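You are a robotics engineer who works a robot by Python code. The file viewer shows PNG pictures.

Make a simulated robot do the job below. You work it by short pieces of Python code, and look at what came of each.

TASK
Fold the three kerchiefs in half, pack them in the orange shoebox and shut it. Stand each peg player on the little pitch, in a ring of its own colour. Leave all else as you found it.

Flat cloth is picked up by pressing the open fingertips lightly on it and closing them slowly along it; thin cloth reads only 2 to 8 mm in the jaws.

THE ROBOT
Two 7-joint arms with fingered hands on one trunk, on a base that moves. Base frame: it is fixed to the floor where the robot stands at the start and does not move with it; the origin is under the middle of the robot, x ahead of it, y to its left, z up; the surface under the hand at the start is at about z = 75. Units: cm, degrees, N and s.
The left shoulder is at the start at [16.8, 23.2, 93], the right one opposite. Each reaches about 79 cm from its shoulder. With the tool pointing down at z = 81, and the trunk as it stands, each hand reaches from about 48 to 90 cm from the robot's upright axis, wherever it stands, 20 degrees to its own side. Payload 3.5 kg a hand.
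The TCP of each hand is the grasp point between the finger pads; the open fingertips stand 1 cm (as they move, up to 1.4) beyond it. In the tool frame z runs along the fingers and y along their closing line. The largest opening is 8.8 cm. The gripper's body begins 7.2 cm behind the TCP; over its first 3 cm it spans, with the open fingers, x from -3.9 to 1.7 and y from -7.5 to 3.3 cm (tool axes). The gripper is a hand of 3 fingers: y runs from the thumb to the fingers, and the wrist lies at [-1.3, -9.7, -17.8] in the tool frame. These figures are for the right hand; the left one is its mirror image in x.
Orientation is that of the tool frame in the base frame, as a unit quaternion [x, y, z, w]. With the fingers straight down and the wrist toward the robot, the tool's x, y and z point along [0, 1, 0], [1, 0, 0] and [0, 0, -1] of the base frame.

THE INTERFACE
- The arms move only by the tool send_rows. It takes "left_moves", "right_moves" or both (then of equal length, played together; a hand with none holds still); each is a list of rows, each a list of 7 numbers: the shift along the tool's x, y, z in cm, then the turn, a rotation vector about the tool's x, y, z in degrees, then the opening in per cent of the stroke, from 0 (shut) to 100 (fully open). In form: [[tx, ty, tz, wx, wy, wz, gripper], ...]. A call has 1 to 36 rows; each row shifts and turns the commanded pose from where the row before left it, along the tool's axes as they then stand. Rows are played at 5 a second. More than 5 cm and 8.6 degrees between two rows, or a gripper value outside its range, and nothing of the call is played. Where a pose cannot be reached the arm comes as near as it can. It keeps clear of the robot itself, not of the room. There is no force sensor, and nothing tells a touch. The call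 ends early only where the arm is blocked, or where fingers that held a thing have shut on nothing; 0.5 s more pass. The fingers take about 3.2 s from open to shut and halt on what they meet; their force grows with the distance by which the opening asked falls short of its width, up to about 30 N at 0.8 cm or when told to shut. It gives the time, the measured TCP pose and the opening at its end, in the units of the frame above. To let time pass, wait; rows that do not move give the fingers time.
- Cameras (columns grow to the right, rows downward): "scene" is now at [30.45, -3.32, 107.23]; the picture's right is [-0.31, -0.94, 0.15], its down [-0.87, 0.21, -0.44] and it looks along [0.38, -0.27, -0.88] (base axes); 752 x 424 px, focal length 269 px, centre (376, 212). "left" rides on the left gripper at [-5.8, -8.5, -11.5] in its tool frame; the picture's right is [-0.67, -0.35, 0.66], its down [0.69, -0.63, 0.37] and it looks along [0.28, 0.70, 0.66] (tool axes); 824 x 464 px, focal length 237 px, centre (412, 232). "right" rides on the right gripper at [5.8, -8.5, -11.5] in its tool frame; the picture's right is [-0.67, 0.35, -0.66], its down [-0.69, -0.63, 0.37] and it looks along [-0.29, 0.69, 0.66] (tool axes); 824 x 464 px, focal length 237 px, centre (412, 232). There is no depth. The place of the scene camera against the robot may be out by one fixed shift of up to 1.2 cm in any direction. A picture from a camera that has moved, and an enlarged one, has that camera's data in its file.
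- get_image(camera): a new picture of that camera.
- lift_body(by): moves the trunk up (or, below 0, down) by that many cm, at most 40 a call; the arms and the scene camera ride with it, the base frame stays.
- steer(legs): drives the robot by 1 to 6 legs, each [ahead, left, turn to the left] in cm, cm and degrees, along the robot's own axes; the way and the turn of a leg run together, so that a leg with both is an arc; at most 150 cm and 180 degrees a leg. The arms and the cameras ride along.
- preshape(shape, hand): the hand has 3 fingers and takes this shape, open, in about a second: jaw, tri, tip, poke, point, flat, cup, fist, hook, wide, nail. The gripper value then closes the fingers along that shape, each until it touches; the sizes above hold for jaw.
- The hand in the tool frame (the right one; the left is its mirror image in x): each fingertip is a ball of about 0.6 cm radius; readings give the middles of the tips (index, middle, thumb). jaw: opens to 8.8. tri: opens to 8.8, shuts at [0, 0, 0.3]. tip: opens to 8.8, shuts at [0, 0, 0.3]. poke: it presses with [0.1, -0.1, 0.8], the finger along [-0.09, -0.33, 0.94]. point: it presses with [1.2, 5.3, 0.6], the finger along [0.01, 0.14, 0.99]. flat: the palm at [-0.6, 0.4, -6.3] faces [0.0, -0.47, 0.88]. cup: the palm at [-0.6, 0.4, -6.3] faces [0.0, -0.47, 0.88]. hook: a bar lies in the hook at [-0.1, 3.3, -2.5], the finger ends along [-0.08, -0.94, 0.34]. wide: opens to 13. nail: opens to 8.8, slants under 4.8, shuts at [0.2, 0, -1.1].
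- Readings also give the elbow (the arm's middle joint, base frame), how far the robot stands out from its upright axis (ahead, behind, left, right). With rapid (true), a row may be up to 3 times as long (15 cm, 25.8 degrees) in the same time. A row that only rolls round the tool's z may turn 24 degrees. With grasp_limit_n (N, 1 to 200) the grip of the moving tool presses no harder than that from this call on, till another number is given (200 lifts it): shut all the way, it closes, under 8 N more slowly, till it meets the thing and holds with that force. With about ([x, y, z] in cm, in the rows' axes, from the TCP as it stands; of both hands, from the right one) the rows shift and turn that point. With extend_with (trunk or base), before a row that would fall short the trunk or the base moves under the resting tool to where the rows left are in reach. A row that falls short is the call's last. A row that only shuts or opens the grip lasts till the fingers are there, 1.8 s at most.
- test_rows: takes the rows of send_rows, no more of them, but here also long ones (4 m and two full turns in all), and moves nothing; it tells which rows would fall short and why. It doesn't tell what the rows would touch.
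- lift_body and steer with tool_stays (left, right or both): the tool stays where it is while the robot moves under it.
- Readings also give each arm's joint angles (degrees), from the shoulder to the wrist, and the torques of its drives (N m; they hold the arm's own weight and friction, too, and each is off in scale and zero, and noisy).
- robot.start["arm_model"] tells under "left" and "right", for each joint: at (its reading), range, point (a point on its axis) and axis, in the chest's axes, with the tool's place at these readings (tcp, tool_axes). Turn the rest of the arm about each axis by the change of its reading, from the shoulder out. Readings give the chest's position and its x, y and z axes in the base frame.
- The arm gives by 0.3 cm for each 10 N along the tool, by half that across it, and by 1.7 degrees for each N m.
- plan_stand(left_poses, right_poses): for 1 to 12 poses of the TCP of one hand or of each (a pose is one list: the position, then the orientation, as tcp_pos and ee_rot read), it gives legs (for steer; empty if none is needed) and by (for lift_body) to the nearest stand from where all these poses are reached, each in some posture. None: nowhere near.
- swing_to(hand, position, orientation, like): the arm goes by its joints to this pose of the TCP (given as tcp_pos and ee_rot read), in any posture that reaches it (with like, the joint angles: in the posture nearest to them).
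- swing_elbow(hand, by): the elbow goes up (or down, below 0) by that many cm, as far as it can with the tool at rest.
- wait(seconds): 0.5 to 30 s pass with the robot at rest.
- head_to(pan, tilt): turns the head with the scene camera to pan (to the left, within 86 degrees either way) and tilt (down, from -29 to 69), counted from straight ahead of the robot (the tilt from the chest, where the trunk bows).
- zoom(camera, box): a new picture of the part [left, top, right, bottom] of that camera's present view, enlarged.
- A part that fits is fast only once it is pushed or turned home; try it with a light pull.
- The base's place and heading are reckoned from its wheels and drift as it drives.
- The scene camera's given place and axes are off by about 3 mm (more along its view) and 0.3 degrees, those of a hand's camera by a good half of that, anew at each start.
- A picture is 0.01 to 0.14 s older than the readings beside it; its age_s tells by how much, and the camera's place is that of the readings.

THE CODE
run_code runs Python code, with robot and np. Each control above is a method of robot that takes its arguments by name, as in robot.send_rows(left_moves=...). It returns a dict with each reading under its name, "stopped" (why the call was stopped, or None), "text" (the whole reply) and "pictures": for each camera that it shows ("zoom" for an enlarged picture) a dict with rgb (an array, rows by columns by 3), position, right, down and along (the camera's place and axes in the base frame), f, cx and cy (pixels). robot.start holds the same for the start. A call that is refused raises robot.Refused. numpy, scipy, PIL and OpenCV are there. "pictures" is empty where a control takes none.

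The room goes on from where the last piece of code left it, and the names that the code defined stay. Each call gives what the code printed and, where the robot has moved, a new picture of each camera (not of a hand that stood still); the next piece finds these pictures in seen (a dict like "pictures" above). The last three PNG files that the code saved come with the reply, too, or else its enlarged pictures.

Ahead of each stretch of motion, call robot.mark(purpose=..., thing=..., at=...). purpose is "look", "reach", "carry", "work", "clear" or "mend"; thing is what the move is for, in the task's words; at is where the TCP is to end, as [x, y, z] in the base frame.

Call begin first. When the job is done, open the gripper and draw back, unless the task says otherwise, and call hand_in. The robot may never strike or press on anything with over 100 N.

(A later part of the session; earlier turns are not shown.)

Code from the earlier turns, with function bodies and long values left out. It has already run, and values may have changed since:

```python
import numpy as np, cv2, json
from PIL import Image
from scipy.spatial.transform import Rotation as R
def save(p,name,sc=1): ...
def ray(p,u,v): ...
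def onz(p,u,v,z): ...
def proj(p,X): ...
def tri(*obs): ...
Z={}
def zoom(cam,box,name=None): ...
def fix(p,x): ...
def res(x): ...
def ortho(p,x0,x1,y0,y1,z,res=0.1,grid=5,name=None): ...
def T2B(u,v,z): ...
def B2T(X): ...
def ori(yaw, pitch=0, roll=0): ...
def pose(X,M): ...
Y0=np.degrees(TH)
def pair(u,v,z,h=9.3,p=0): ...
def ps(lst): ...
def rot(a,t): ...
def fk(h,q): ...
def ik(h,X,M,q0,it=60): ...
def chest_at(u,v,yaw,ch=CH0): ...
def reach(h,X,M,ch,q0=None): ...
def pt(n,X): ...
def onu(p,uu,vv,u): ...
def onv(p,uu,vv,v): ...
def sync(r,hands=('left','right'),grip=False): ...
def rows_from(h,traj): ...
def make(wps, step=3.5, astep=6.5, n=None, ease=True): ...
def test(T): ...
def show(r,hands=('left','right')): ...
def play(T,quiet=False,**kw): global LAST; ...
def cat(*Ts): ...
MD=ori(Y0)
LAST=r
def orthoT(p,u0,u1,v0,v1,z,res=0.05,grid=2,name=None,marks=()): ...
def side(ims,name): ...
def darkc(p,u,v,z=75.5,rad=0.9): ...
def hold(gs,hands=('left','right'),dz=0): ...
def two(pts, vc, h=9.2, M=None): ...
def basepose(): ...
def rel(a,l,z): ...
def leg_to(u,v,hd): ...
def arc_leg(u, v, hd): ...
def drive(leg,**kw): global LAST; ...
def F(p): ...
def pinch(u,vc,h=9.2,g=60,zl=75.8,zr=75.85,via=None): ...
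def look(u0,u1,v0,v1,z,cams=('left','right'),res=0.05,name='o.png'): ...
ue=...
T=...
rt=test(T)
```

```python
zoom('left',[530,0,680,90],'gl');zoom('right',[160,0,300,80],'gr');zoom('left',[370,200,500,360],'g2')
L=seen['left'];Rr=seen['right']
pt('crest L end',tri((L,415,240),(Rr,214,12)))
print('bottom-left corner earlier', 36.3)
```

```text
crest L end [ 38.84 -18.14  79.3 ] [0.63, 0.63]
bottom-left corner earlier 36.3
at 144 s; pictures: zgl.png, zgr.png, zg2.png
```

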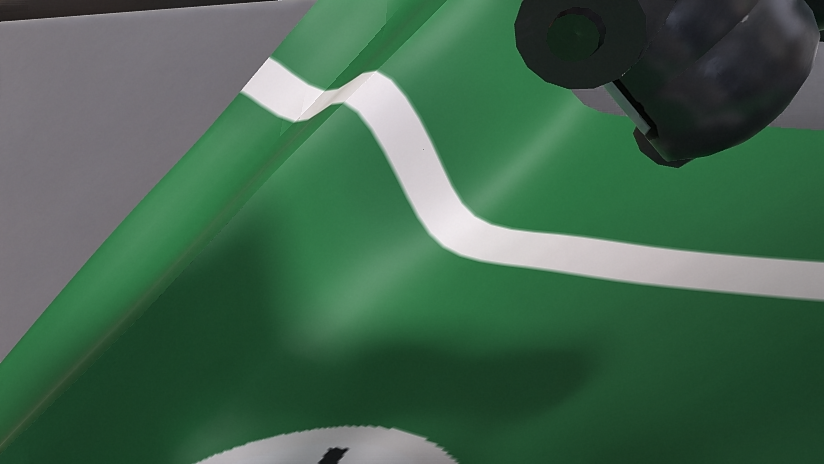

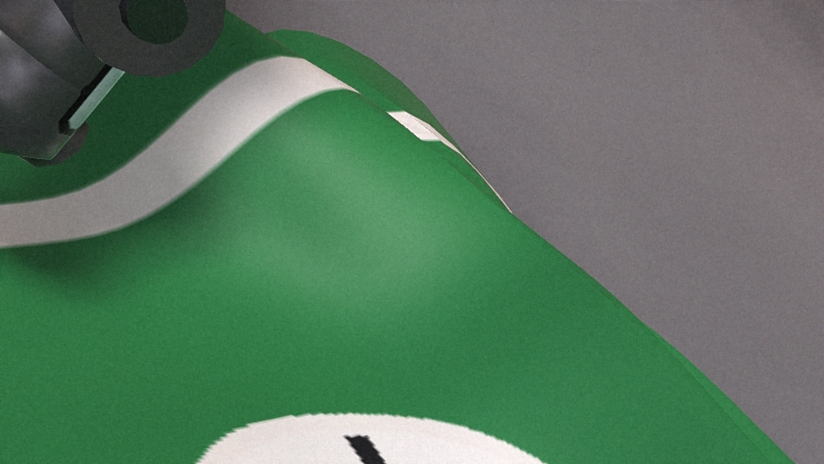

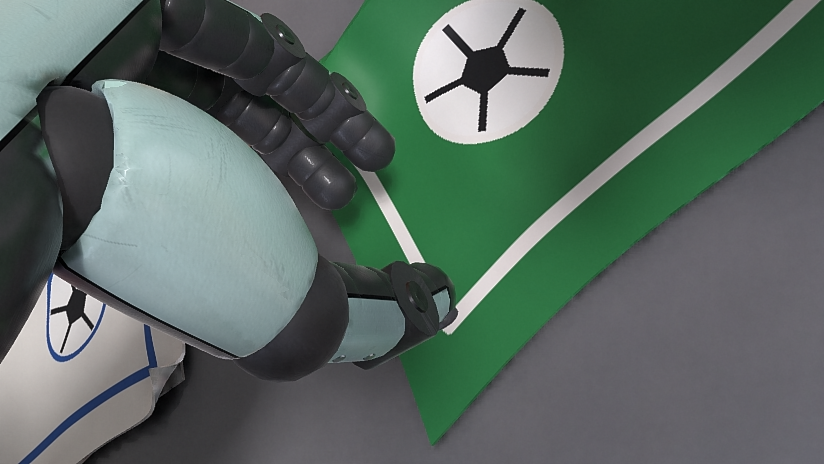

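```python
sync(LAST)
robot.mark(purpose='work',thing='green kerchief',at=list(T2B(35.0,-17.6,76.5)))
MP=ori(Y0,-15)
T=make({'left':[(T2B(32.3,-17.6,78.2),MP,30),(T2B(31.5,-17.6,76.4),MP,30)],'right':[(T2B(32.6,-35.5,78.2),MP,30),(T2B(32.0,-35.5,76.45),MP,30)]},step=1.0,astep=4)
rt=test(T)
if 'every row' in rt['text']:
    r=play(T)
    T=make({'left':[(T2B(35.1,-17.6,76.45),MP,30)],'right':[(T2B(35.4,-35.5,76.5),MP,30)]},step=0.5)
    r=play(T)
    look(26,52,-43,-9,75.5,res=0.06);
```

```text
every row is in reach
left fingertips at the last pose, as now bent (base frame): [[24.9, -28.5, 75.7], [25.4, -27.2, 75.7], [21.7, -26.8, 76.7]]
right fingertips at the last pose, as now bent (base frame): [[19.5, -44.6, 75.7], [19.0, -45.9, 75.6], [15.9, -43.8, 76.8]]
t 146.1 stopped None
left T [ 31.54 -17.6   76.52] err [ 0.03 -0.01  0.12] ang [0.2 0.1 0.1] w 2.72 tips [[-0.55, 1.85, 0.36], [0.92, 1.88, 0.27], [0.06, -1.92, 0.25]] 
   q [118.6, 31.1, -72.5, 109.8, 114.5, -119.2, 143.9] tau [9.96, 2.88, 4.5, 0.15, 0.38, 0.29, -0.01] elbowT [30.93 12.08 95.7 ]
right T [ 32.02 -35.52  76.59] err [ 0.01 -0.02  0.14] ang [ 0.  -0.1 -0.1] w 2.53 tips [[0.5, 1.9, 0.32], [-0.91, 1.94, 0.27], [-0.04, -1.94, 0.22]] 
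   q [121.6, 97.8, -90.4, 137.9, -123.7, 83.5, -134.1] tau [5.89, 1.25, 4.26, -0.71, -0.05, 0.14, -0.04] elbowT [ 11.95 -60.83 101.4 ]
t 148.5 stopped None
left T [ 35.08 -17.6   76.51] err [-0.02  0.    0.06] ang [0.3 0.2 0.1] w 2.67 tips [[-0.55, 1.85, 0.36], [0.92, 1.88, 0.27], [0.06, -1.92, 0.25]] 
   q [116.5, 31.2, -70.8, 103.2, 111.9, -118.3, 135.9] tau [11.83, 3.46, 4.94, -0.82, -0.33, -0.22, 0.09] elbowT [30.92 12.4  94.7 ]
right T [ 35.36 -35.5   76.63] err [-0.04  0.02  0.13] ang [-0.1 -0.1 -0.1] w 2.63 tips [[0.5, 1.9, 0.32], [-1.0, 1.86, 0.31], [-0.01, -2.03, 0.12]] 
   q [120.7, 93.6, -90.0, 130.4, -122.6, 82.6, -137.1] tau [7.66, 0.46, 4.95, -1.18, -0.29, -0.11, -0.07] elbowT [ 13.98 -59.98 101.2 ]
at 148 s; pictures: scene, right, left, o.png
```

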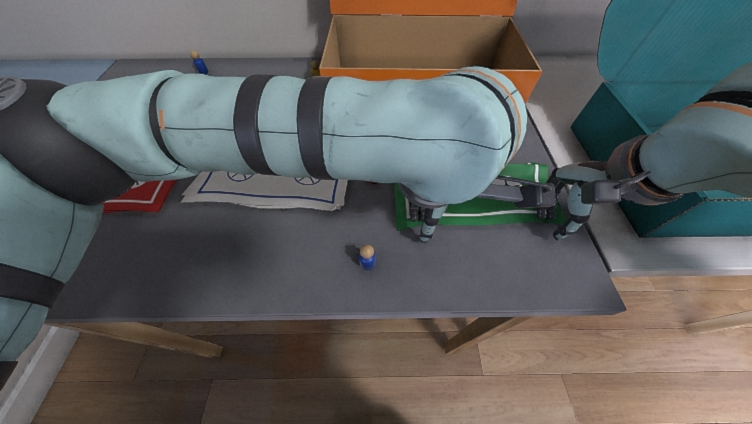

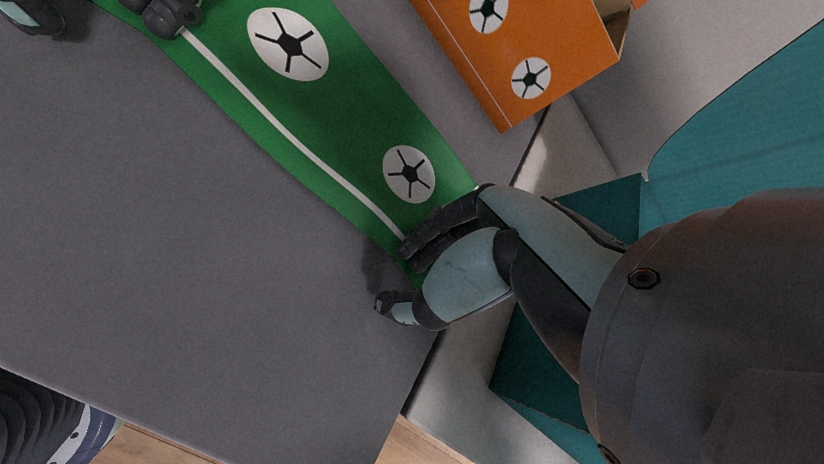

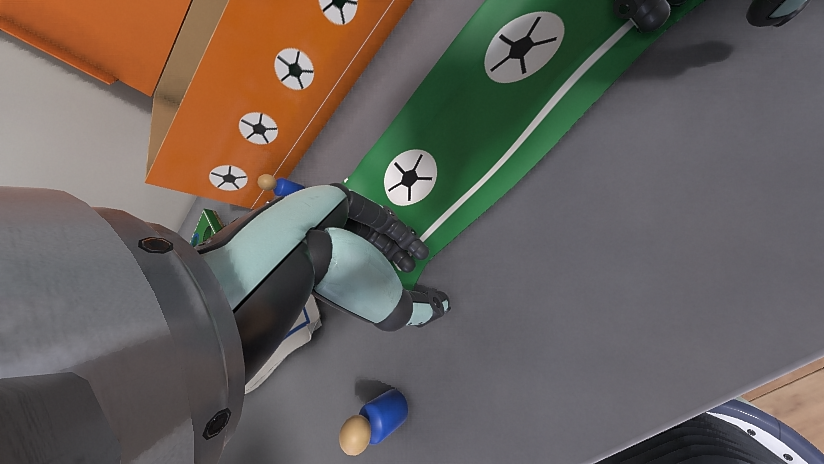

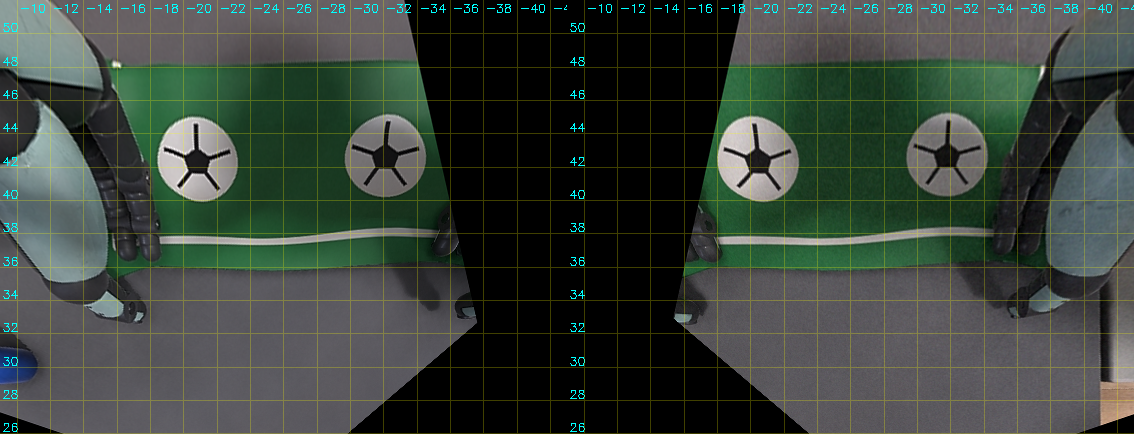

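```python
robot.mark(purpose='clear',thing='green kerchief',at=list(T2B(46.5,-17.6,83)))
T=make(two([(35.5,79,30,-13),(41,83,36,-6),(46.5,83,42,0)],-26.8),step=2,astep=5)
r=play(T)
look(30,56,-43,-9,75.6,res=0.06);zoom('scene',[370,130,620,270],'g');
```

```text
t 150.9 stopped None
left T [ 46.59 -17.59  82.99] err [ 0.08 -0.02 -0.01] ang [0.4 0.2 0.2] w 3.57 tips [[-0.47, 2.43, 0.35], [0.85, 2.38, 0.33], [0.08, -2.49, 0.19]] 
   q [118.6, 29.5, -64.4, 87.6, 96.6, -118.2, 119.0] tau [14.16, 3.53, 5.96, -0.01, -0.39, -0.03, 0.12] elbowT [30.89 11.32 95.7 ]
right T [ 46.54 -36.02  82.94] err [ 0.03 -0.03 -0.06] ang [ 0.   0.6 -0.1] w 3.67 tips [[0.57, 2.51, 0.31], [-0.86, 2.41, 0.34], [-0.13, -2.5, 0.25]] 
   q [125.6, 87.5, -88.5, 114.1, -126.3, 77.5, -141.7] tau [9.55, 1.52, 6.47, -0.92, -0.32, -0.25, 0.0] elbowT [ 16.76 -57.99 102.2 ]
at 151 s; pictures: scene, right, left, o.png, zg.png
```

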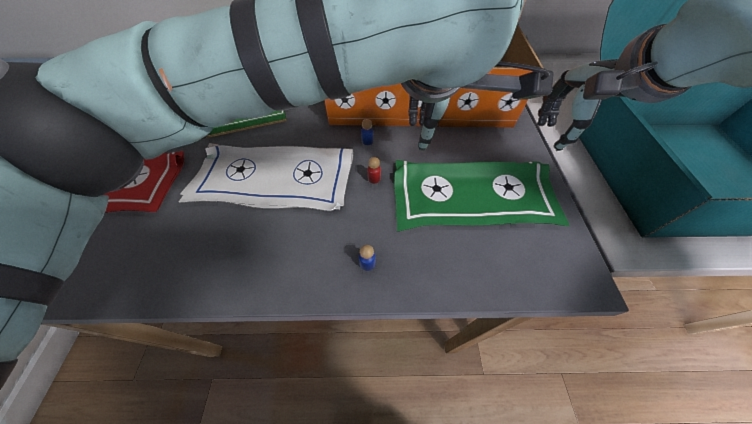

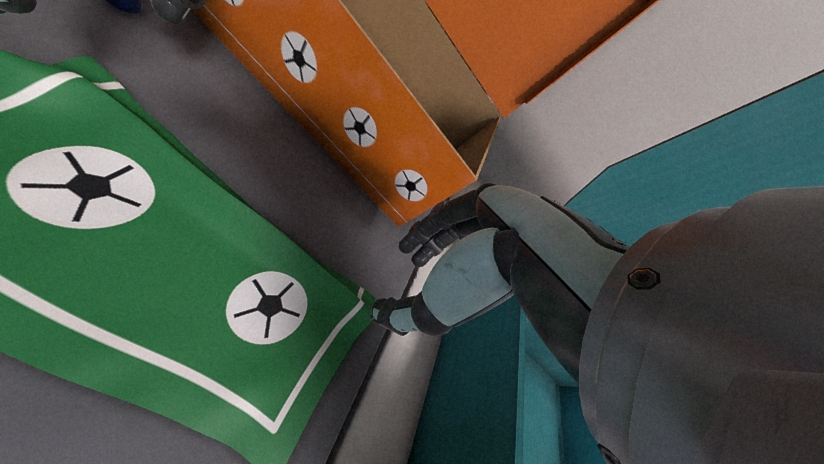

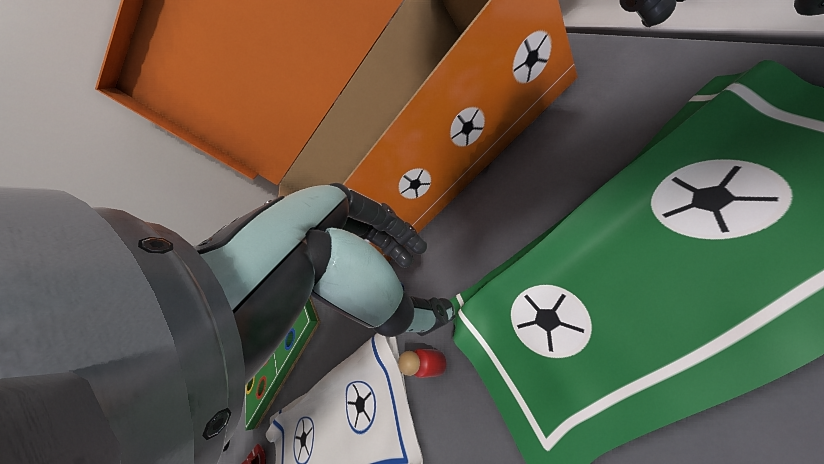

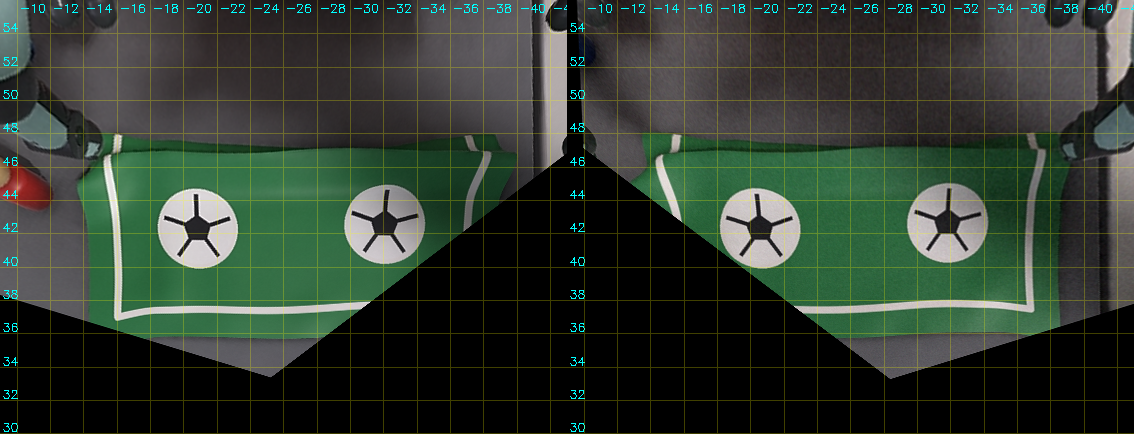

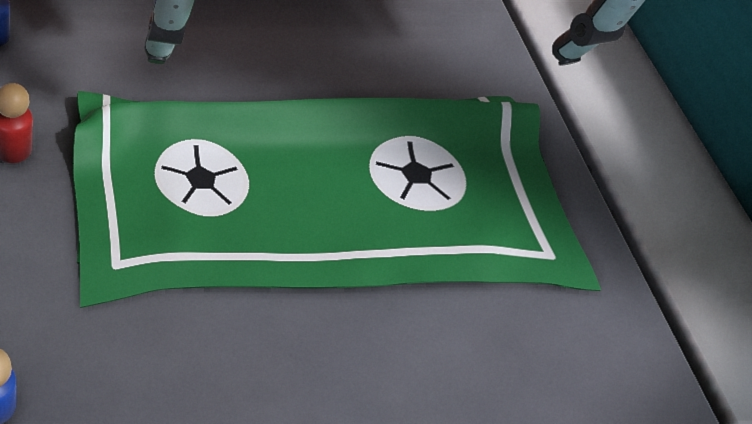

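```python
def gam(p,name,g=0.6):
    im=(255*(np.asarray(p['rgb'])/255.)**g).astype(np.uint8);Image.fromarray(im).save(name)
a=robot.zoom(camera='scene',box=[360,150,450,240])['pictures']['zoom'];gam(a,'a.png')
b=robot.zoom(camera='left',box=[420,280,600,464])['pictures']['zoom'];gam(b,'b.png')
c=robot.zoom(camera='right',box=[250,270,420,464])['pictures']['zoom'];gam(c,'c.png')
```

```text
at 151 s; pictures: a.png, b.png, c.png
```

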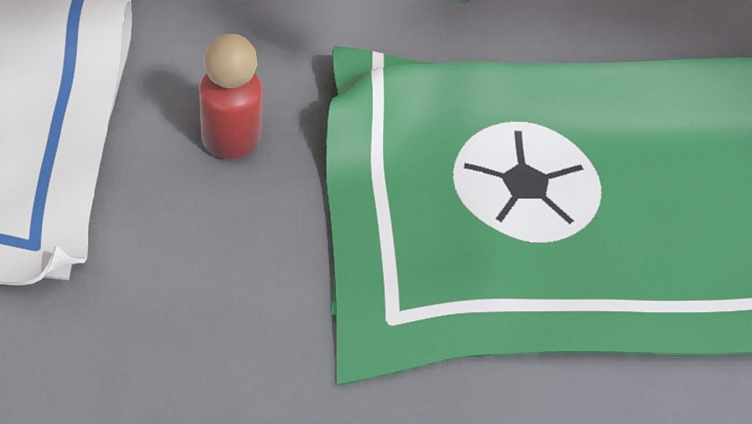

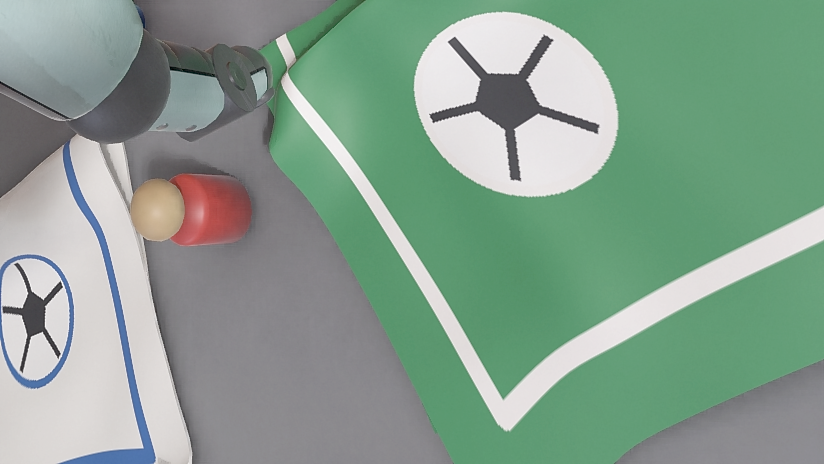

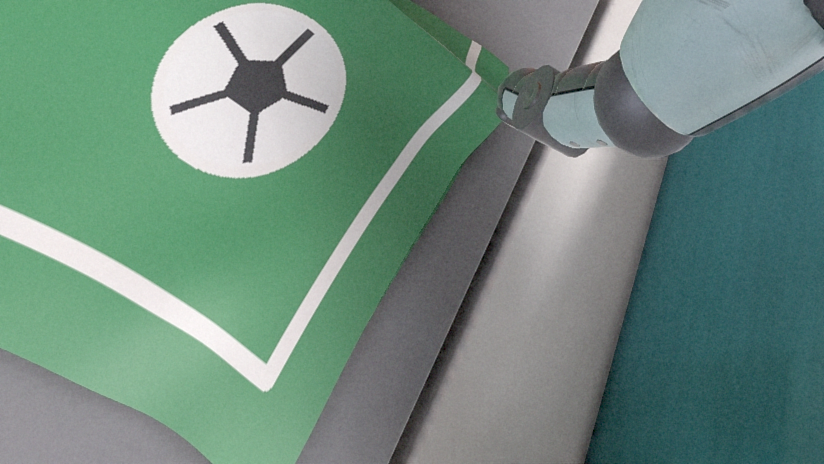

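```python
print('green under corner',B2T(onz(F(a),332,315,75.3)),'top',B2T(onz(F(a),337,384,75.4)))
sc=F(seen['scene'])
print('legs',B2T(onz(sc,448,351,0)),B2T(onz(sc,220,355,0)),B2T(onz(sc,688,329,0)))
def stand_ok(u,v,hd,trajs,q0=None):
    ch=chest_at(u,v,hd);out={}
    for h,t in trajs.items():
        q=LAST[h+'_joint angles'];es=[];qs=[]
        for X,M,g_ in t:
            q,e,P=reach(h,X,M,ch,q);es.append(e);qs.append(q)
        qs=np.array(qs);out[h]=(round(max(es),2),'elbow min/max',qs[:,3].min().round(),qs[:,3].max().round(),'q',q.round(0),'elbowT',B2T(P[3]).round(0))
    return out
boxpath=two([(50,97.5,0),(58,97.5,0),(64,96,0),(65,90,0),(65,84,0),(71,77,0),(72,78,0),(70,90,0)],-19.7)
for st in ((-4,-11,Y0),(-4,-7,Y0),(-4,-7,-27),(-6,-11,Y0),(-3,-4,-30)):
    print(st,stand_ok(*st,boxpath))
```

```text
green under corner [ 37.34 -14.29  75.3 ] top [ 34.85 -14.34  75.4 ]
legs [ 27.88 -37.37   0.  ] [26.62 44.27  0.  ] [  35.24 -128.47    0.  ]
(-4, -11, np.float64(-20.3)) {'left': (np.float64(0.03), 'elbow min/max', np.float64(58.0), np.float64(103.0), 'q', array([ 118.,   27.,  -46.,   58.,   84., -112.,   84.]), 'elbowT', array([43., 10., 96.])), 'right': (np.float64(0.02), 'elbow min/max', np.float64(76.0), np.float64(118.0), 'q', array([ 131.,   61.,  -86.,   76., -121.,   82., -157.]), 'elbowT', array([ 38., -48., 104.]))}
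(-4, -7, np.float64(-20.3)) {'left': (np.float64(0.03), 'elbow min/max', np.float64(49.0), np.float64(97.0), 'q', array([ 122.,   20.,  -48.,   49.,   81., -109.,   82.]), 'elbowT', array([42., 10., 97.])), 'right': (np.float64(0.02), 'elbow min/max', np.float64(76.0), np.float64(118.0), 'q', array([ 130.,   66.,  -86.,   76., -118.,   81., -161.]), 'elbowT', array([ 37., -46., 104.]))}
(-4, -7, -27) {'left': (np.float64(0.03), 'elbow min/max', np.float64(64.0), np.float64(105.0), 'q', array([ 116.,   33.,  -46.,   64.,   87., -118.,   92.]), 'elbowT', array([45., 12., 95.])), 'right': (np.float64(0.02), 'elbow min/max', np.float64(66.0), np.float64(113.0), 'q', array([ 130.,   53.,  -85.,   66., -117.,   80., -164.]), 'elbowT', array([ 36., -44., 103.]))}
(-6, -11, np.float64(-20.3)) {'left': (np.float64(0.03), 'elbow min/max', np.float64(48.0), np.float64(99.0), 'q', array([ 120.,   24.,  -46.,   48.,   81., -106.,   76.]), 'elbowT', array([41.,  9., 97.])), 'right': (np.float64(0.02), 'elbow min/max', np.float64(68.0), np.float64(114.0), 'q', array([ 130.,   58.,  -86.,   68., -119.,   81., -161.]), 'elbowT', array([ 37., -46., 103.]))}
(-3, -4, -30) {'left': (np.float64(0.02), 'elbow min/max', np.float64(68.0), np.float64(105.0), 'q', array([ 115.,   35.,  -48.,   68.,   89., -121.,   98.]), 'elbowT', array([47., 13., 96.])), 'right': (np.float64(0.02), 'elbow min/max', np.float64(65.0), np.float64(112.0), 'q', array([ 130.,   52.,  -85.,   65., -115.,   78., -167.]), 'elbowT', array([ 35., -43., 103.]))}
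at 151 s; pictures: none, as the robot has not moved
```

```python
def grab_fold(ul,ur,vl,vr,g=47,z=76.05,via=None):
    w={'left':(via['left'] if via else [])+[(T2B(ul,vl,78.0),MD,g)],'right':(via['right'] if via else [])+[(T2B(ur,vr,78.0),MD,g)]}
    T=make(w,step=2.5 if via else 1.8);rt=test(T);assert 'every row' in rt['text']
    r=play(T,quiet=True);sync(r)
    r=play(make({'left':[(T2B(ul,vl,z),MD,g)],'right':[(T2B(ur,vr,z),MD,g)]},n=4,ease=False))
    return r
def shut(g):
    try: return play(hold(list(range(g-5,0,-5))+[0,0]))
    except RuntimeError: return LAST
robot.mark(purpose='reach',thing='green kerchief',at=list(T2B(46.2,-17.4,76.1)))
r=grab_fold(46.2,46.2,-17.4,-35.8)
r=shut(47)
look(30,56,-43,-9,75.6,res=0.06);zoom('scene',[370,130,620,270],'g');
```

```text
every row is in reach
left fingertips at the last pose, as now bent (base frame): [[39.4, -33.6, 77.6], [39.9, -32.3, 77.7], [35.0, -31.5, 77.8]]
right fingertips at the last pose, as now bent (base frame): [[33.4, -50.0, 77.7], [32.9, -51.3, 77.7], [28.5, -48.9, 77.8]]
t 153.5 stopped None
left T [ 46.13 -17.36  76.05] err [-0.05  0.06  0.  ] ang [0.1 0.2 0.2] w 3.96 tips [[-0.54, 2.6, 0.4], [0.89, 2.55, 0.3], [-0.05, -2.68, 0.19]] 
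   q [111.0, 29.1, -67.6, 91.3, 87.3, -112.9, 120.2] tau [13.0, 2.92, 5.74, -0.02, -0.12, -0.05, -0.03] elbowT [31.02 12.12 91.4 ]
right T [ 46.18 -35.79  76.17] err [-0.02  0.01  0.12] ang [-0.1  0.1 -0.1] w 4.05 tips [[0.54, 2.63, 0.3], [-0.96, 2.62, 0.35], [-0.01, -2.71, 0.16]] 
   q [116.8, 86.2, -90.2, 117.5, -134.8, 70.3, -131.3] tau [9.36, 1.42, 5.74, -0.59, -0.08, -0.09, -0.05] elbowT [ 17.5  -58.25  99.8 ]
t 157.6 stopped None
left T [ 46.13 -17.36  76.09] err [-0.05  0.07  0.04] ang [0.  0.2 0.2] w 0.43 tips [[-0.52, 0.99, 0.31], [0.92, 0.53, 0.27], [-0.23, -0.02, -0.11]] 
   q [111.1, 29.1, -67.6, 91.3, 87.2, -112.9, 120.2] tau [12.53, 3.05, 5.39, 0.1, -0.11, 0.0, 0.08] elbowT [31.02 12.12 91.4 ]
right T [ 46.14 -35.85  76.12] err [-0.07 -0.03  0.07] ang [-0.1  0.1 -0.1] w 0.2 tips [[0.46, 0.72, 0.26], [-1.04, 0.54, 0.24], [0.07, -0.11, 0.07]] 
   q [116.7, 86.3, -90.1, 117.5, -134.8, 70.1, -131.2] tau [9.64, 1.98, 5.32, -0.94, -0.2, 0.06, -0.09] elbowT [ 17.5  -58.25  99.8 ]
at 158 s; pictures: scene, right, left, o.png, zg.png
```

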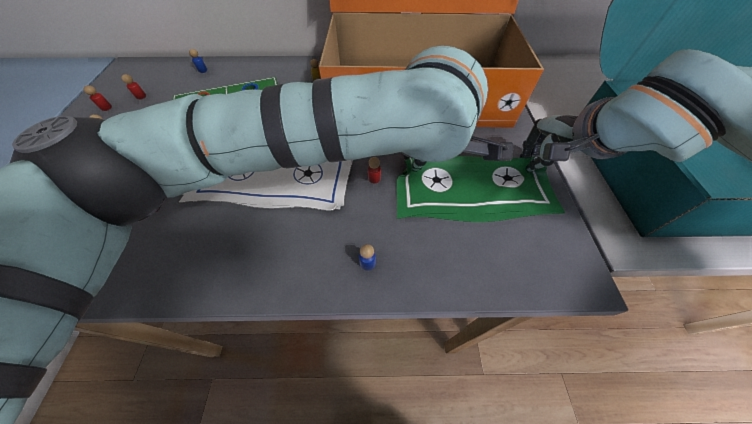

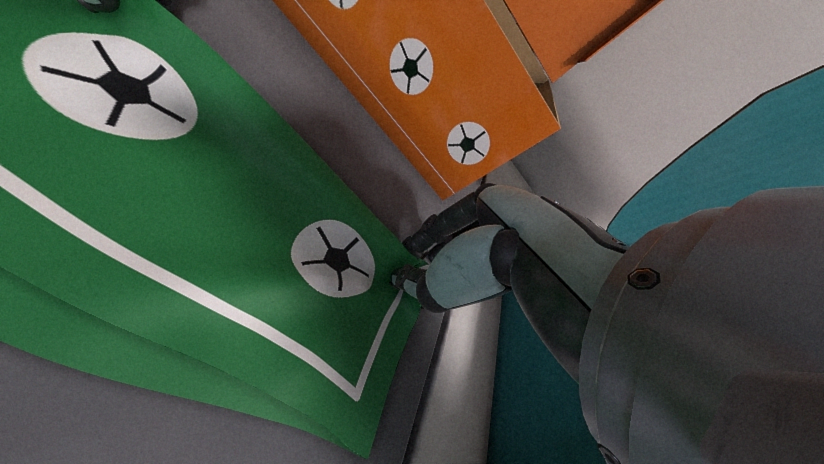

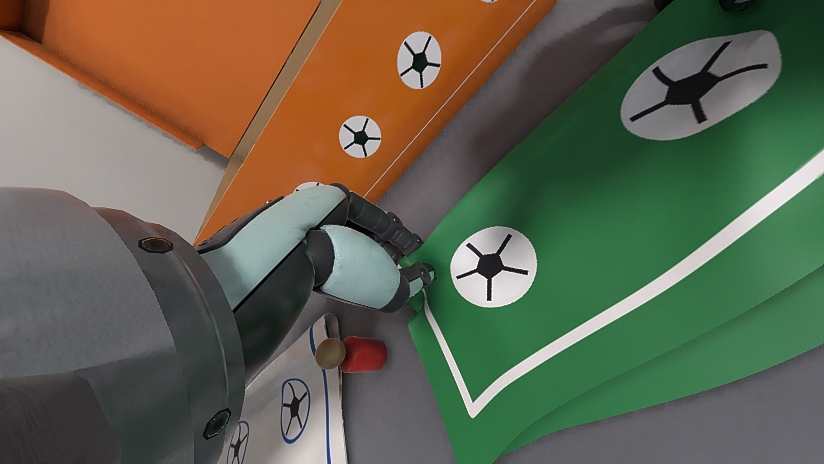

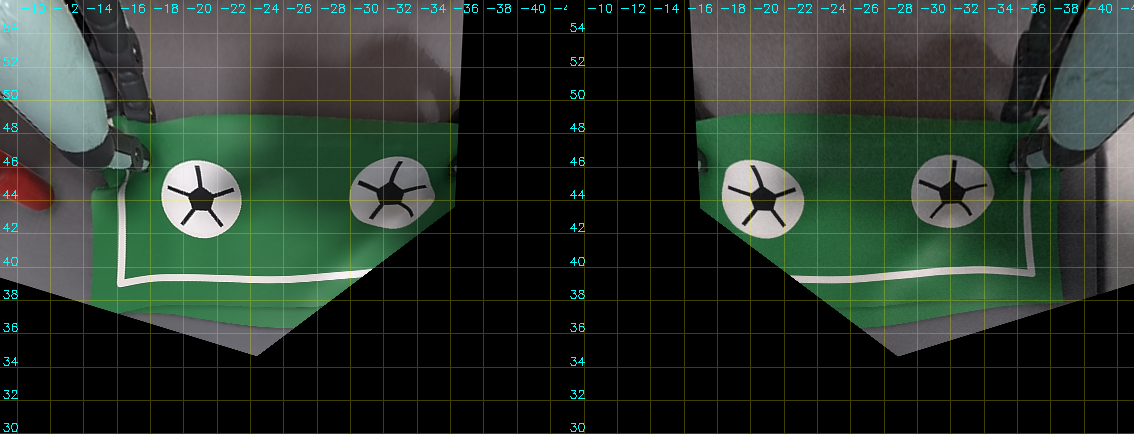

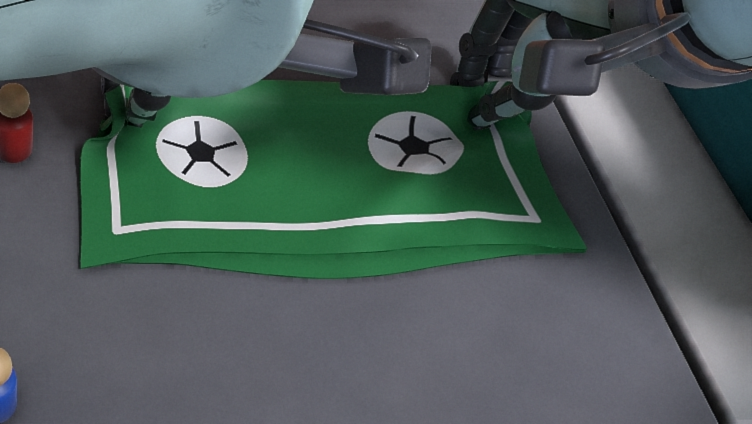

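```python
robot.mark(purpose='carry',thing='green kerchief',at=list(T2B(49,-13.5,98)))
T=make({'left':[(T2B(45.5,-17.4,80),MD,0),(T2B(45,-17.2,88),MD,0),(T2B(49,-13.5,98),MD,0)],'right':[(T2B(45.5,-35.8,80),MD,0),(T2B(45,-35.6,88),MD,0),(T2B(49,-31.9,98),MD,0)]},step=2)
rt=test(T)
if 'every row' in rt['text']:
    r=play(T);zoom('scene',[340,0,660,200],'g');zoom('right',[200,170,510,440],'gr');
```

```text
every row is in reach
left fingertips at the last pose, as now bent (base frame): [[42.0, -30.4, 97.7], [42.1, -28.9, 97.8], [41.2, -29.7, 98.1]]
right fingertips at the last pose, as now bent (base frame): [[35.6, -46.6, 97.8], [35.0, -48.0, 97.9], [34.7, -46.8, 98.1]]
t 160.9 stopped None
left T [ 48.96 -13.41  98.01] err [-0.    0.1   0.01] ang [-0.  -0.2  0.1] w 0.31 tips [[-0.51, 1.03, 0.37], [0.83, 0.27, 0.06], [-0.23, -0.02, -0.11]] 
   q [131.6, 34.0, -57.1, 74.1, 110.3, -126.3, 108.0] tau [13.25, 4.67, 5.03, -0.48, -0.4, 0.03, 0.1] elbowT [ 29.26  11.99 103.6 ]
right T [ 48.89 -31.84  98.1 ] err [-0.08  0.09  0.1 ] ang [-0.2 -0.1 -0.1] w 0.0 tips [[0.47, 0.78, 0.4], [-1.22, 0.53, 0.22], [-0.12, -0.01, 0.05]] 
   q [142.3, 75.7, -84.9, 94.1, -120.2, 96.7, -159.2] tau [10.88, 0.26, 5.93, -1.55, -0.35, -0.29, 0.0] elbowT [ 19.53 -52.8  107.8 ]
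at 161 s; pictures: scene, right, left, zg.png, zgr.png
```

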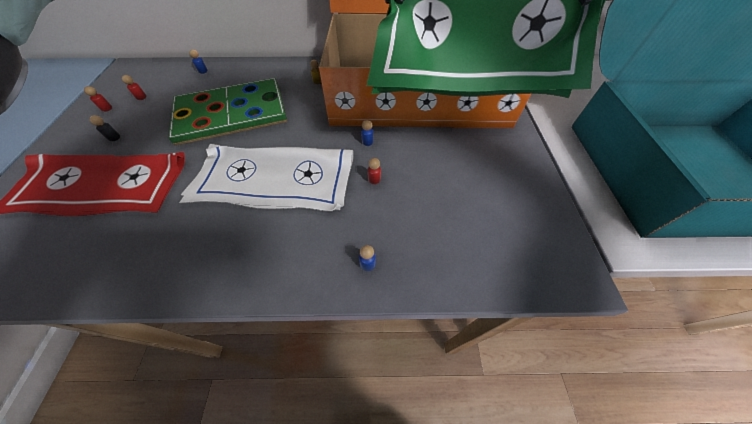

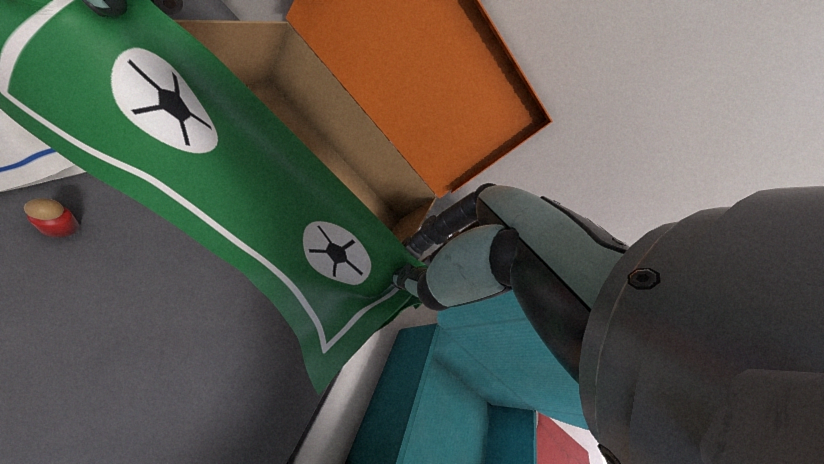

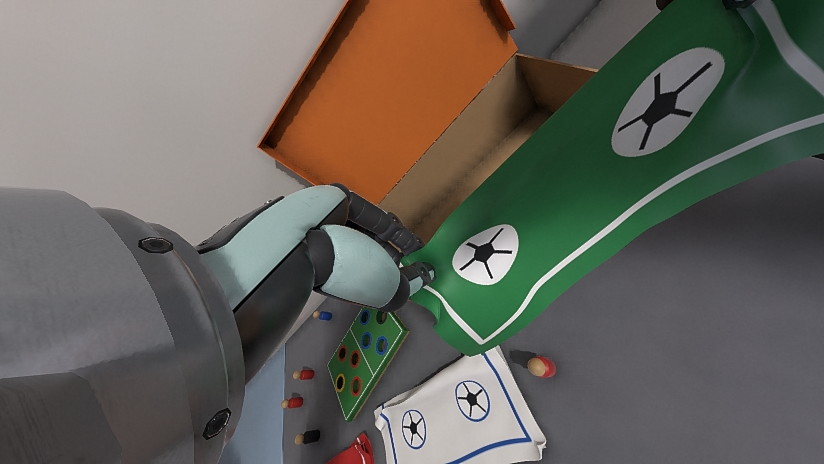

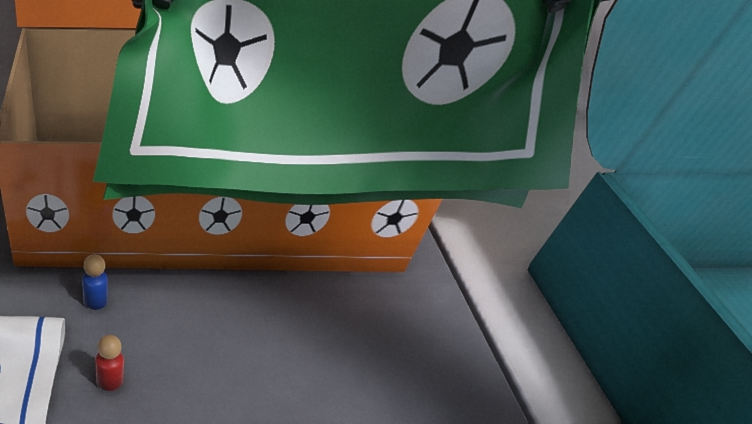

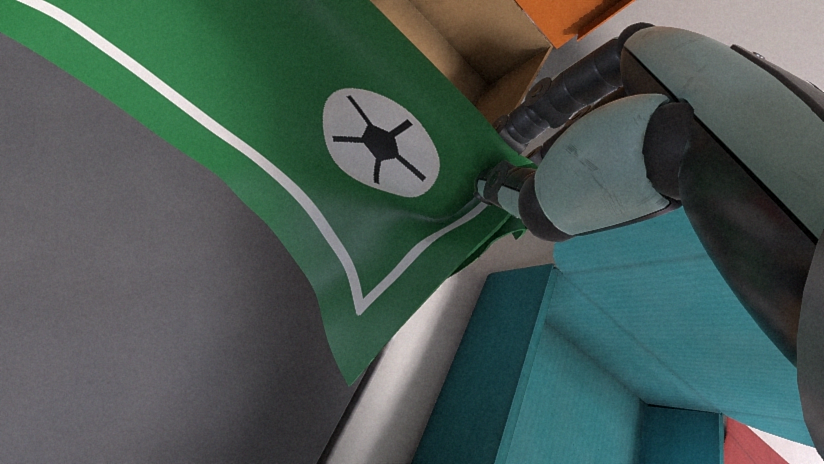

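```python
g=F(Z['g']);L=seen['left'];Rr=seen['right']
pt('top R corner',tri((g,568,188),(Z['gr'],348,385)))
pt('top L corner',tri((g,94,182),(L,471,357)))
pt('white L',tri((g,133,152),(L,482,343),(Rr,3,92)))
for u in (45,47,49): print(u,'under R',B2T(onu(g,522,207,u)),'under L',B2T(onu(g,104,198,u)),'mid',B2T(onu(g,300,205,u)))
```

```text
top R corner [ 42.16 -33.31  92.46] [0.13, 0.13]
top L corner [ 45.63 -10.32  90.66] [0.05, 0.05]
white L [ 45.41 -12.37  92.52] [0.11, 0.07, 0.14]
45 under R [ 45.   -34.1   89.55] under L [ 45.   -10.9   90.09] mid [ 45.   -21.74  89.67]
47 under R [ 47.   -35.68  88.23] under L [ 47.   -10.87  88.8 ] mid [ 47.   -22.46  88.35]
49 under R [ 49.   -37.27  86.9 ] under L [ 49.   -10.84  87.51] mid [ 49.   -23.19  87.04]
at 161 s; pictures: none, as the robot has not moved
```

```python
robot.mark(purpose='carry',thing='green kerchief',at=list(T2B(60,-10.6,98)))
robot.head_to(pan=0,tilt=20)
drive(arc_leg(-5.3,-8,Y0))
```

```text
base [-5.54 -8.48  0.  ] -20.3 stopped None
t 164.1 stopped None
left T [ 59.85 -10.59  98.02] err [0. 0. 0.] ang [0. 0. 0.] w 0.31 tips [[-0.51, 1.03, 0.37], [0.83, 0.27, 0.06], [-0.23, -0.02, -0.11]] 
   q [131.5, 34.0, -57.1, 74.1, 110.2, -126.2, 107.9] tau [13.13, 4.64, 5.18, -0.8, -0.41, 0.04, 0.02] elbowT [ 40.05  14.81 103.6 ]
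right T [ 59.77 -29.09  98.11] err [0. 0. 0.] ang [0. 0. 0.] w 0.0 tips [[0.47, 0.78, 0.4], [-1.22, 0.53, 0.22], [-0.12, -0.01, 0.05]] 
   q [142.2, 75.8, -84.8, 94.3, -120.2, 96.6, -159.1] tau [10.63, -0.39, 5.78, -1.79, -0.3, -0.28, 0.0] elbowT [ 30.45 -50.04 107.7 ]
at 164 s; pictures: scene, right, left
```

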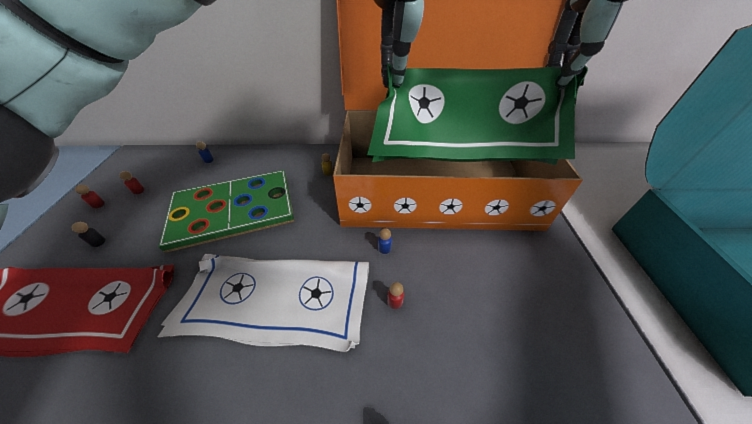

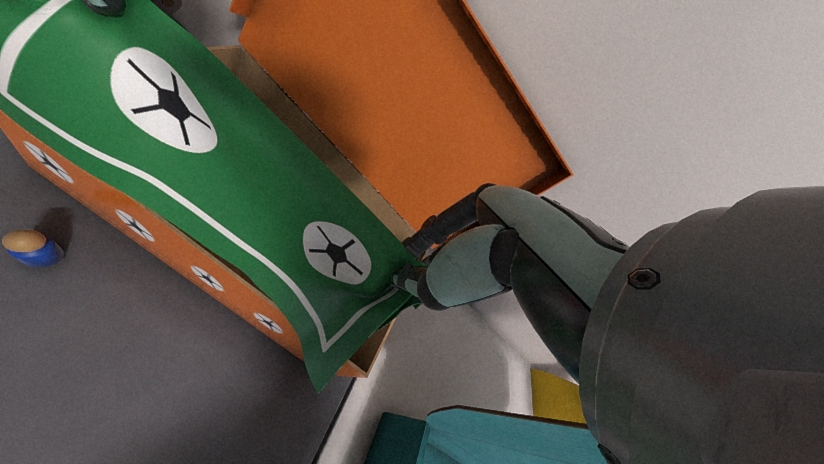

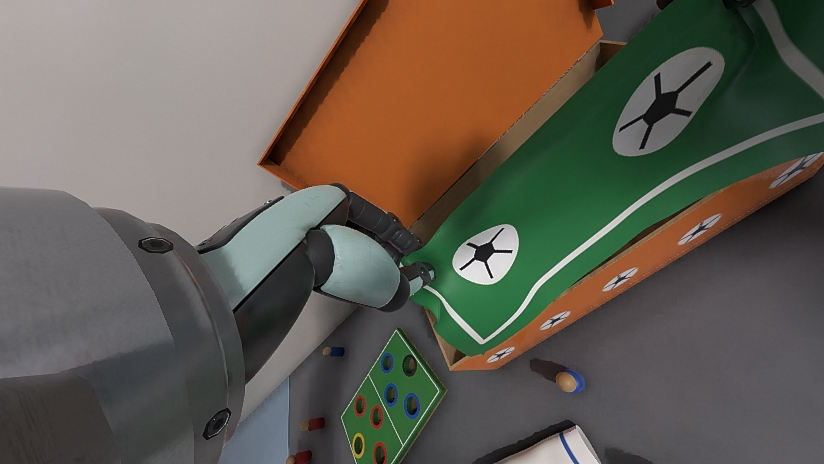

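```python
sc=F(seen['scene']);L=seen['left'];Rr=seen['right']
for n,uv in (('FL',(333,176)),('FR',(583,180)),('BL',(345,110))): print(n,B2T(onz(sc,*uv,86.1)))
print('FL left cam',B2T(onz(L,449,370,86.1)),'BR left cam',B2T(onz(L,602,40,86.1)),'FR right cam',B2T(onz(Rr,368,377,86.1)),'BL right cam',B2T(onz(Rr,243,47,86.1)))
pt('FL',tri((sc,333,176),(L,449,370)));pt('FR',tri((sc,583,180),(Rr,368,377)));pt('BL',tri((sc,345,110),(Rr,243,47)))
def tool_pt(p,h,u,v,x):
    X=np.array(LAST[h+'_tcp_pos']);M=R.from_quat(LAST[h+'_ee_rot']).as_matrix();o,d=ray(p,u,v);o=M.T@(o-X);d=M.T@d
    return o+d*(x-o[0])/d[0]
for uv in ((412,245),(390,222),(362,205),(335,200),(300,210),(250,235)): print(uv,tool_pt(L,'left',*uv,-0.6))
```

```text
FL [57.76 -2.58 86.1 ]
FR [ 56.99 -37.06  86.1 ]
BL [77.49 -2.66 86.1 ]
FL left cam [57.96 -2.45 86.1 ] BR left cam [ 75.97 -37.66  86.1 ] FR right cam [ 57.07 -36.87  86.1 ] BL right cam [77.46 -2.92 86.1 ]
FL [57.95 -2.49 86.01] [0.08, 0.08]
FR [ 57.03 -36.98  86.07] [0.1, 0.1]
BL [77.77 -2.66 85.9 ] [0.07, 0.07]
(412, 245) [-0.6   2.18 -0.6 ]
(390, 222) [-0.6   3.84 -2.02]
(362, 205) [-0.6   4.07 -4.39]
(335, 200) [-0.6   2.86 -6.51]
(300, 210) [-0.6   0.42 -8.5 ]
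(250, 235) [ -0.6   -2.04 -10.05]
at 164 s; pictures: none, as the robot has not moved
```

```python
def inbox(pts,vc=-19.8,h=9.25):
    f=lambda s:[(T2B(p[0]+0.22*s,vc+s*h,p[1]),ori(Y0,p[3] if len(p)>3 else 0),p[2]) for p in pts]
    return {'left':f(1),'right':f(-1)}
robot.mark(purpose='carry',thing='green kerchief',at=list(T2B(70.4,-10.5,77.0)))
T=make(inbox([(65,97.3,0),(66,93,0),(65.2,88,0),(64.3,85.4,0),(65.5,83.4,0,1),(68,80.4,0,3),(70.2,77.0,0,5)]),step=1.4)
rt=test(T)
if 'every row' in rt['text']:
    r=play(T);look(55,80,-39,0,75.7,res=0.06)
```

```text
every row is in reach
left fingertips at the last pose, as now bent (base frame): [[63.2, -35.2, 76.7], [62.9, -33.6, 76.9], [62.3, -34.5, 77.1]]
right fingertips at the last pose, as now bent (base frame): [[56.5, -51.3, 76.6], [55.7, -52.9, 76.8], [55.5, -51.6, 77.0]]
t 169.4 stopped None
left T [ 70.45 -10.56  76.91] err [ 0.02 -0.02 -0.09] ang [ 0.2  0.  -0.1] w 0.31 tips [[-0.52, 1.11, 0.4], [0.83, 0.27, 0.06], [-0.23, -0.02, -0.11]] 
   q [109.5, 26.0, -61.3, 63.4, 70.6, -91.7, 87.9] tau [14.95, 4.68, 5.06, 0.98, -0.41, 0.13, 0.07] elbowT [41.76 13.64 90.6 ]
right T [ 70.   -29.02  76.92] err [ 0.03  0.02 -0.08] ang [0.2 0.  0.2] w 0.0 tips [[0.47, 0.78, 0.4], [-1.22, 0.53, 0.22], [-0.12, -0.01, 0.05]] 
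   q [114.4, 65.8, -85.4, 86.7, -132.9, 65.1, -139.4] tau [13.24, 4.06, 6.37, -0.46, -0.27, -0.19, -0.02] elbowT [ 36.16 -48.46  97.4 ]
at 169 s; pictures: scene, right, left, o.png
```

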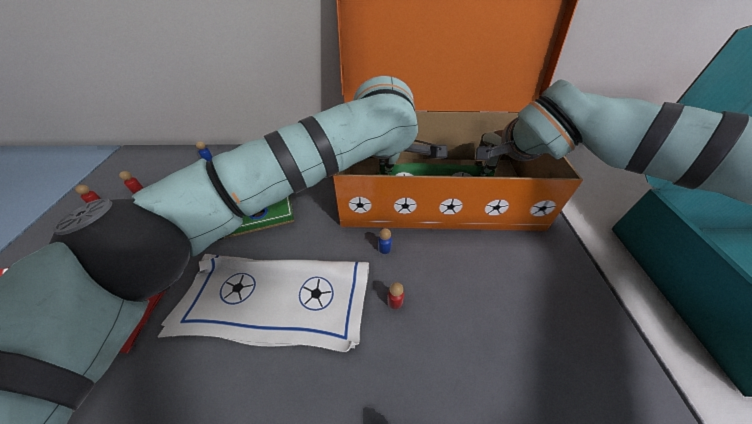

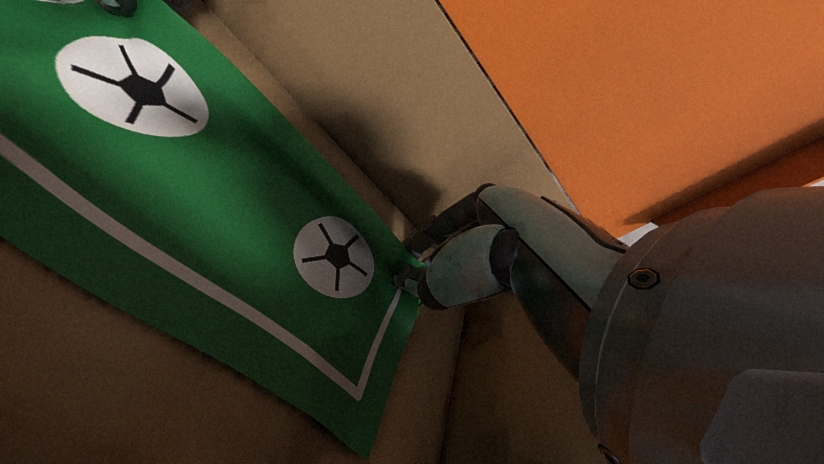

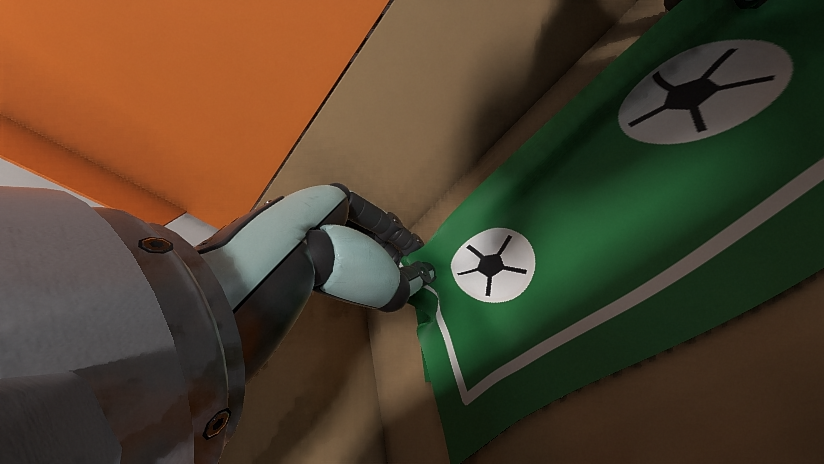

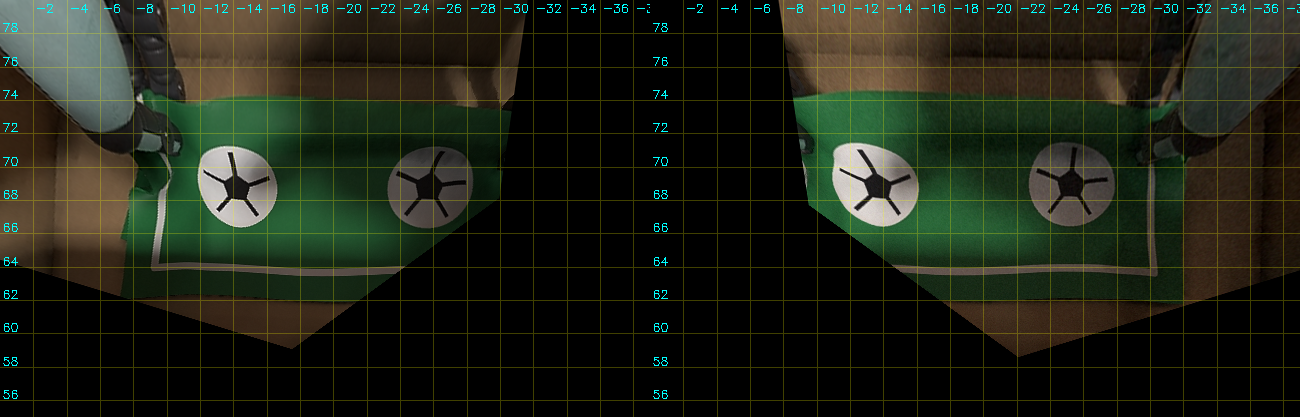

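```python
a=robot.zoom(camera='left',box=[380,250,560,464])['pictures']['zoom'];gam(a,'a.png',0.5)
b=robot.zoom(camera='right',box=[280,250,460,464])['pictures']['zoom'];gam(b,'b.png',0.5)
c=robot.get_image(camera='left')['pictures']['left'];gam(c,'c.png',0.55)
```

```text
at 169 s; pictures: a.png, b.png, c.png
```

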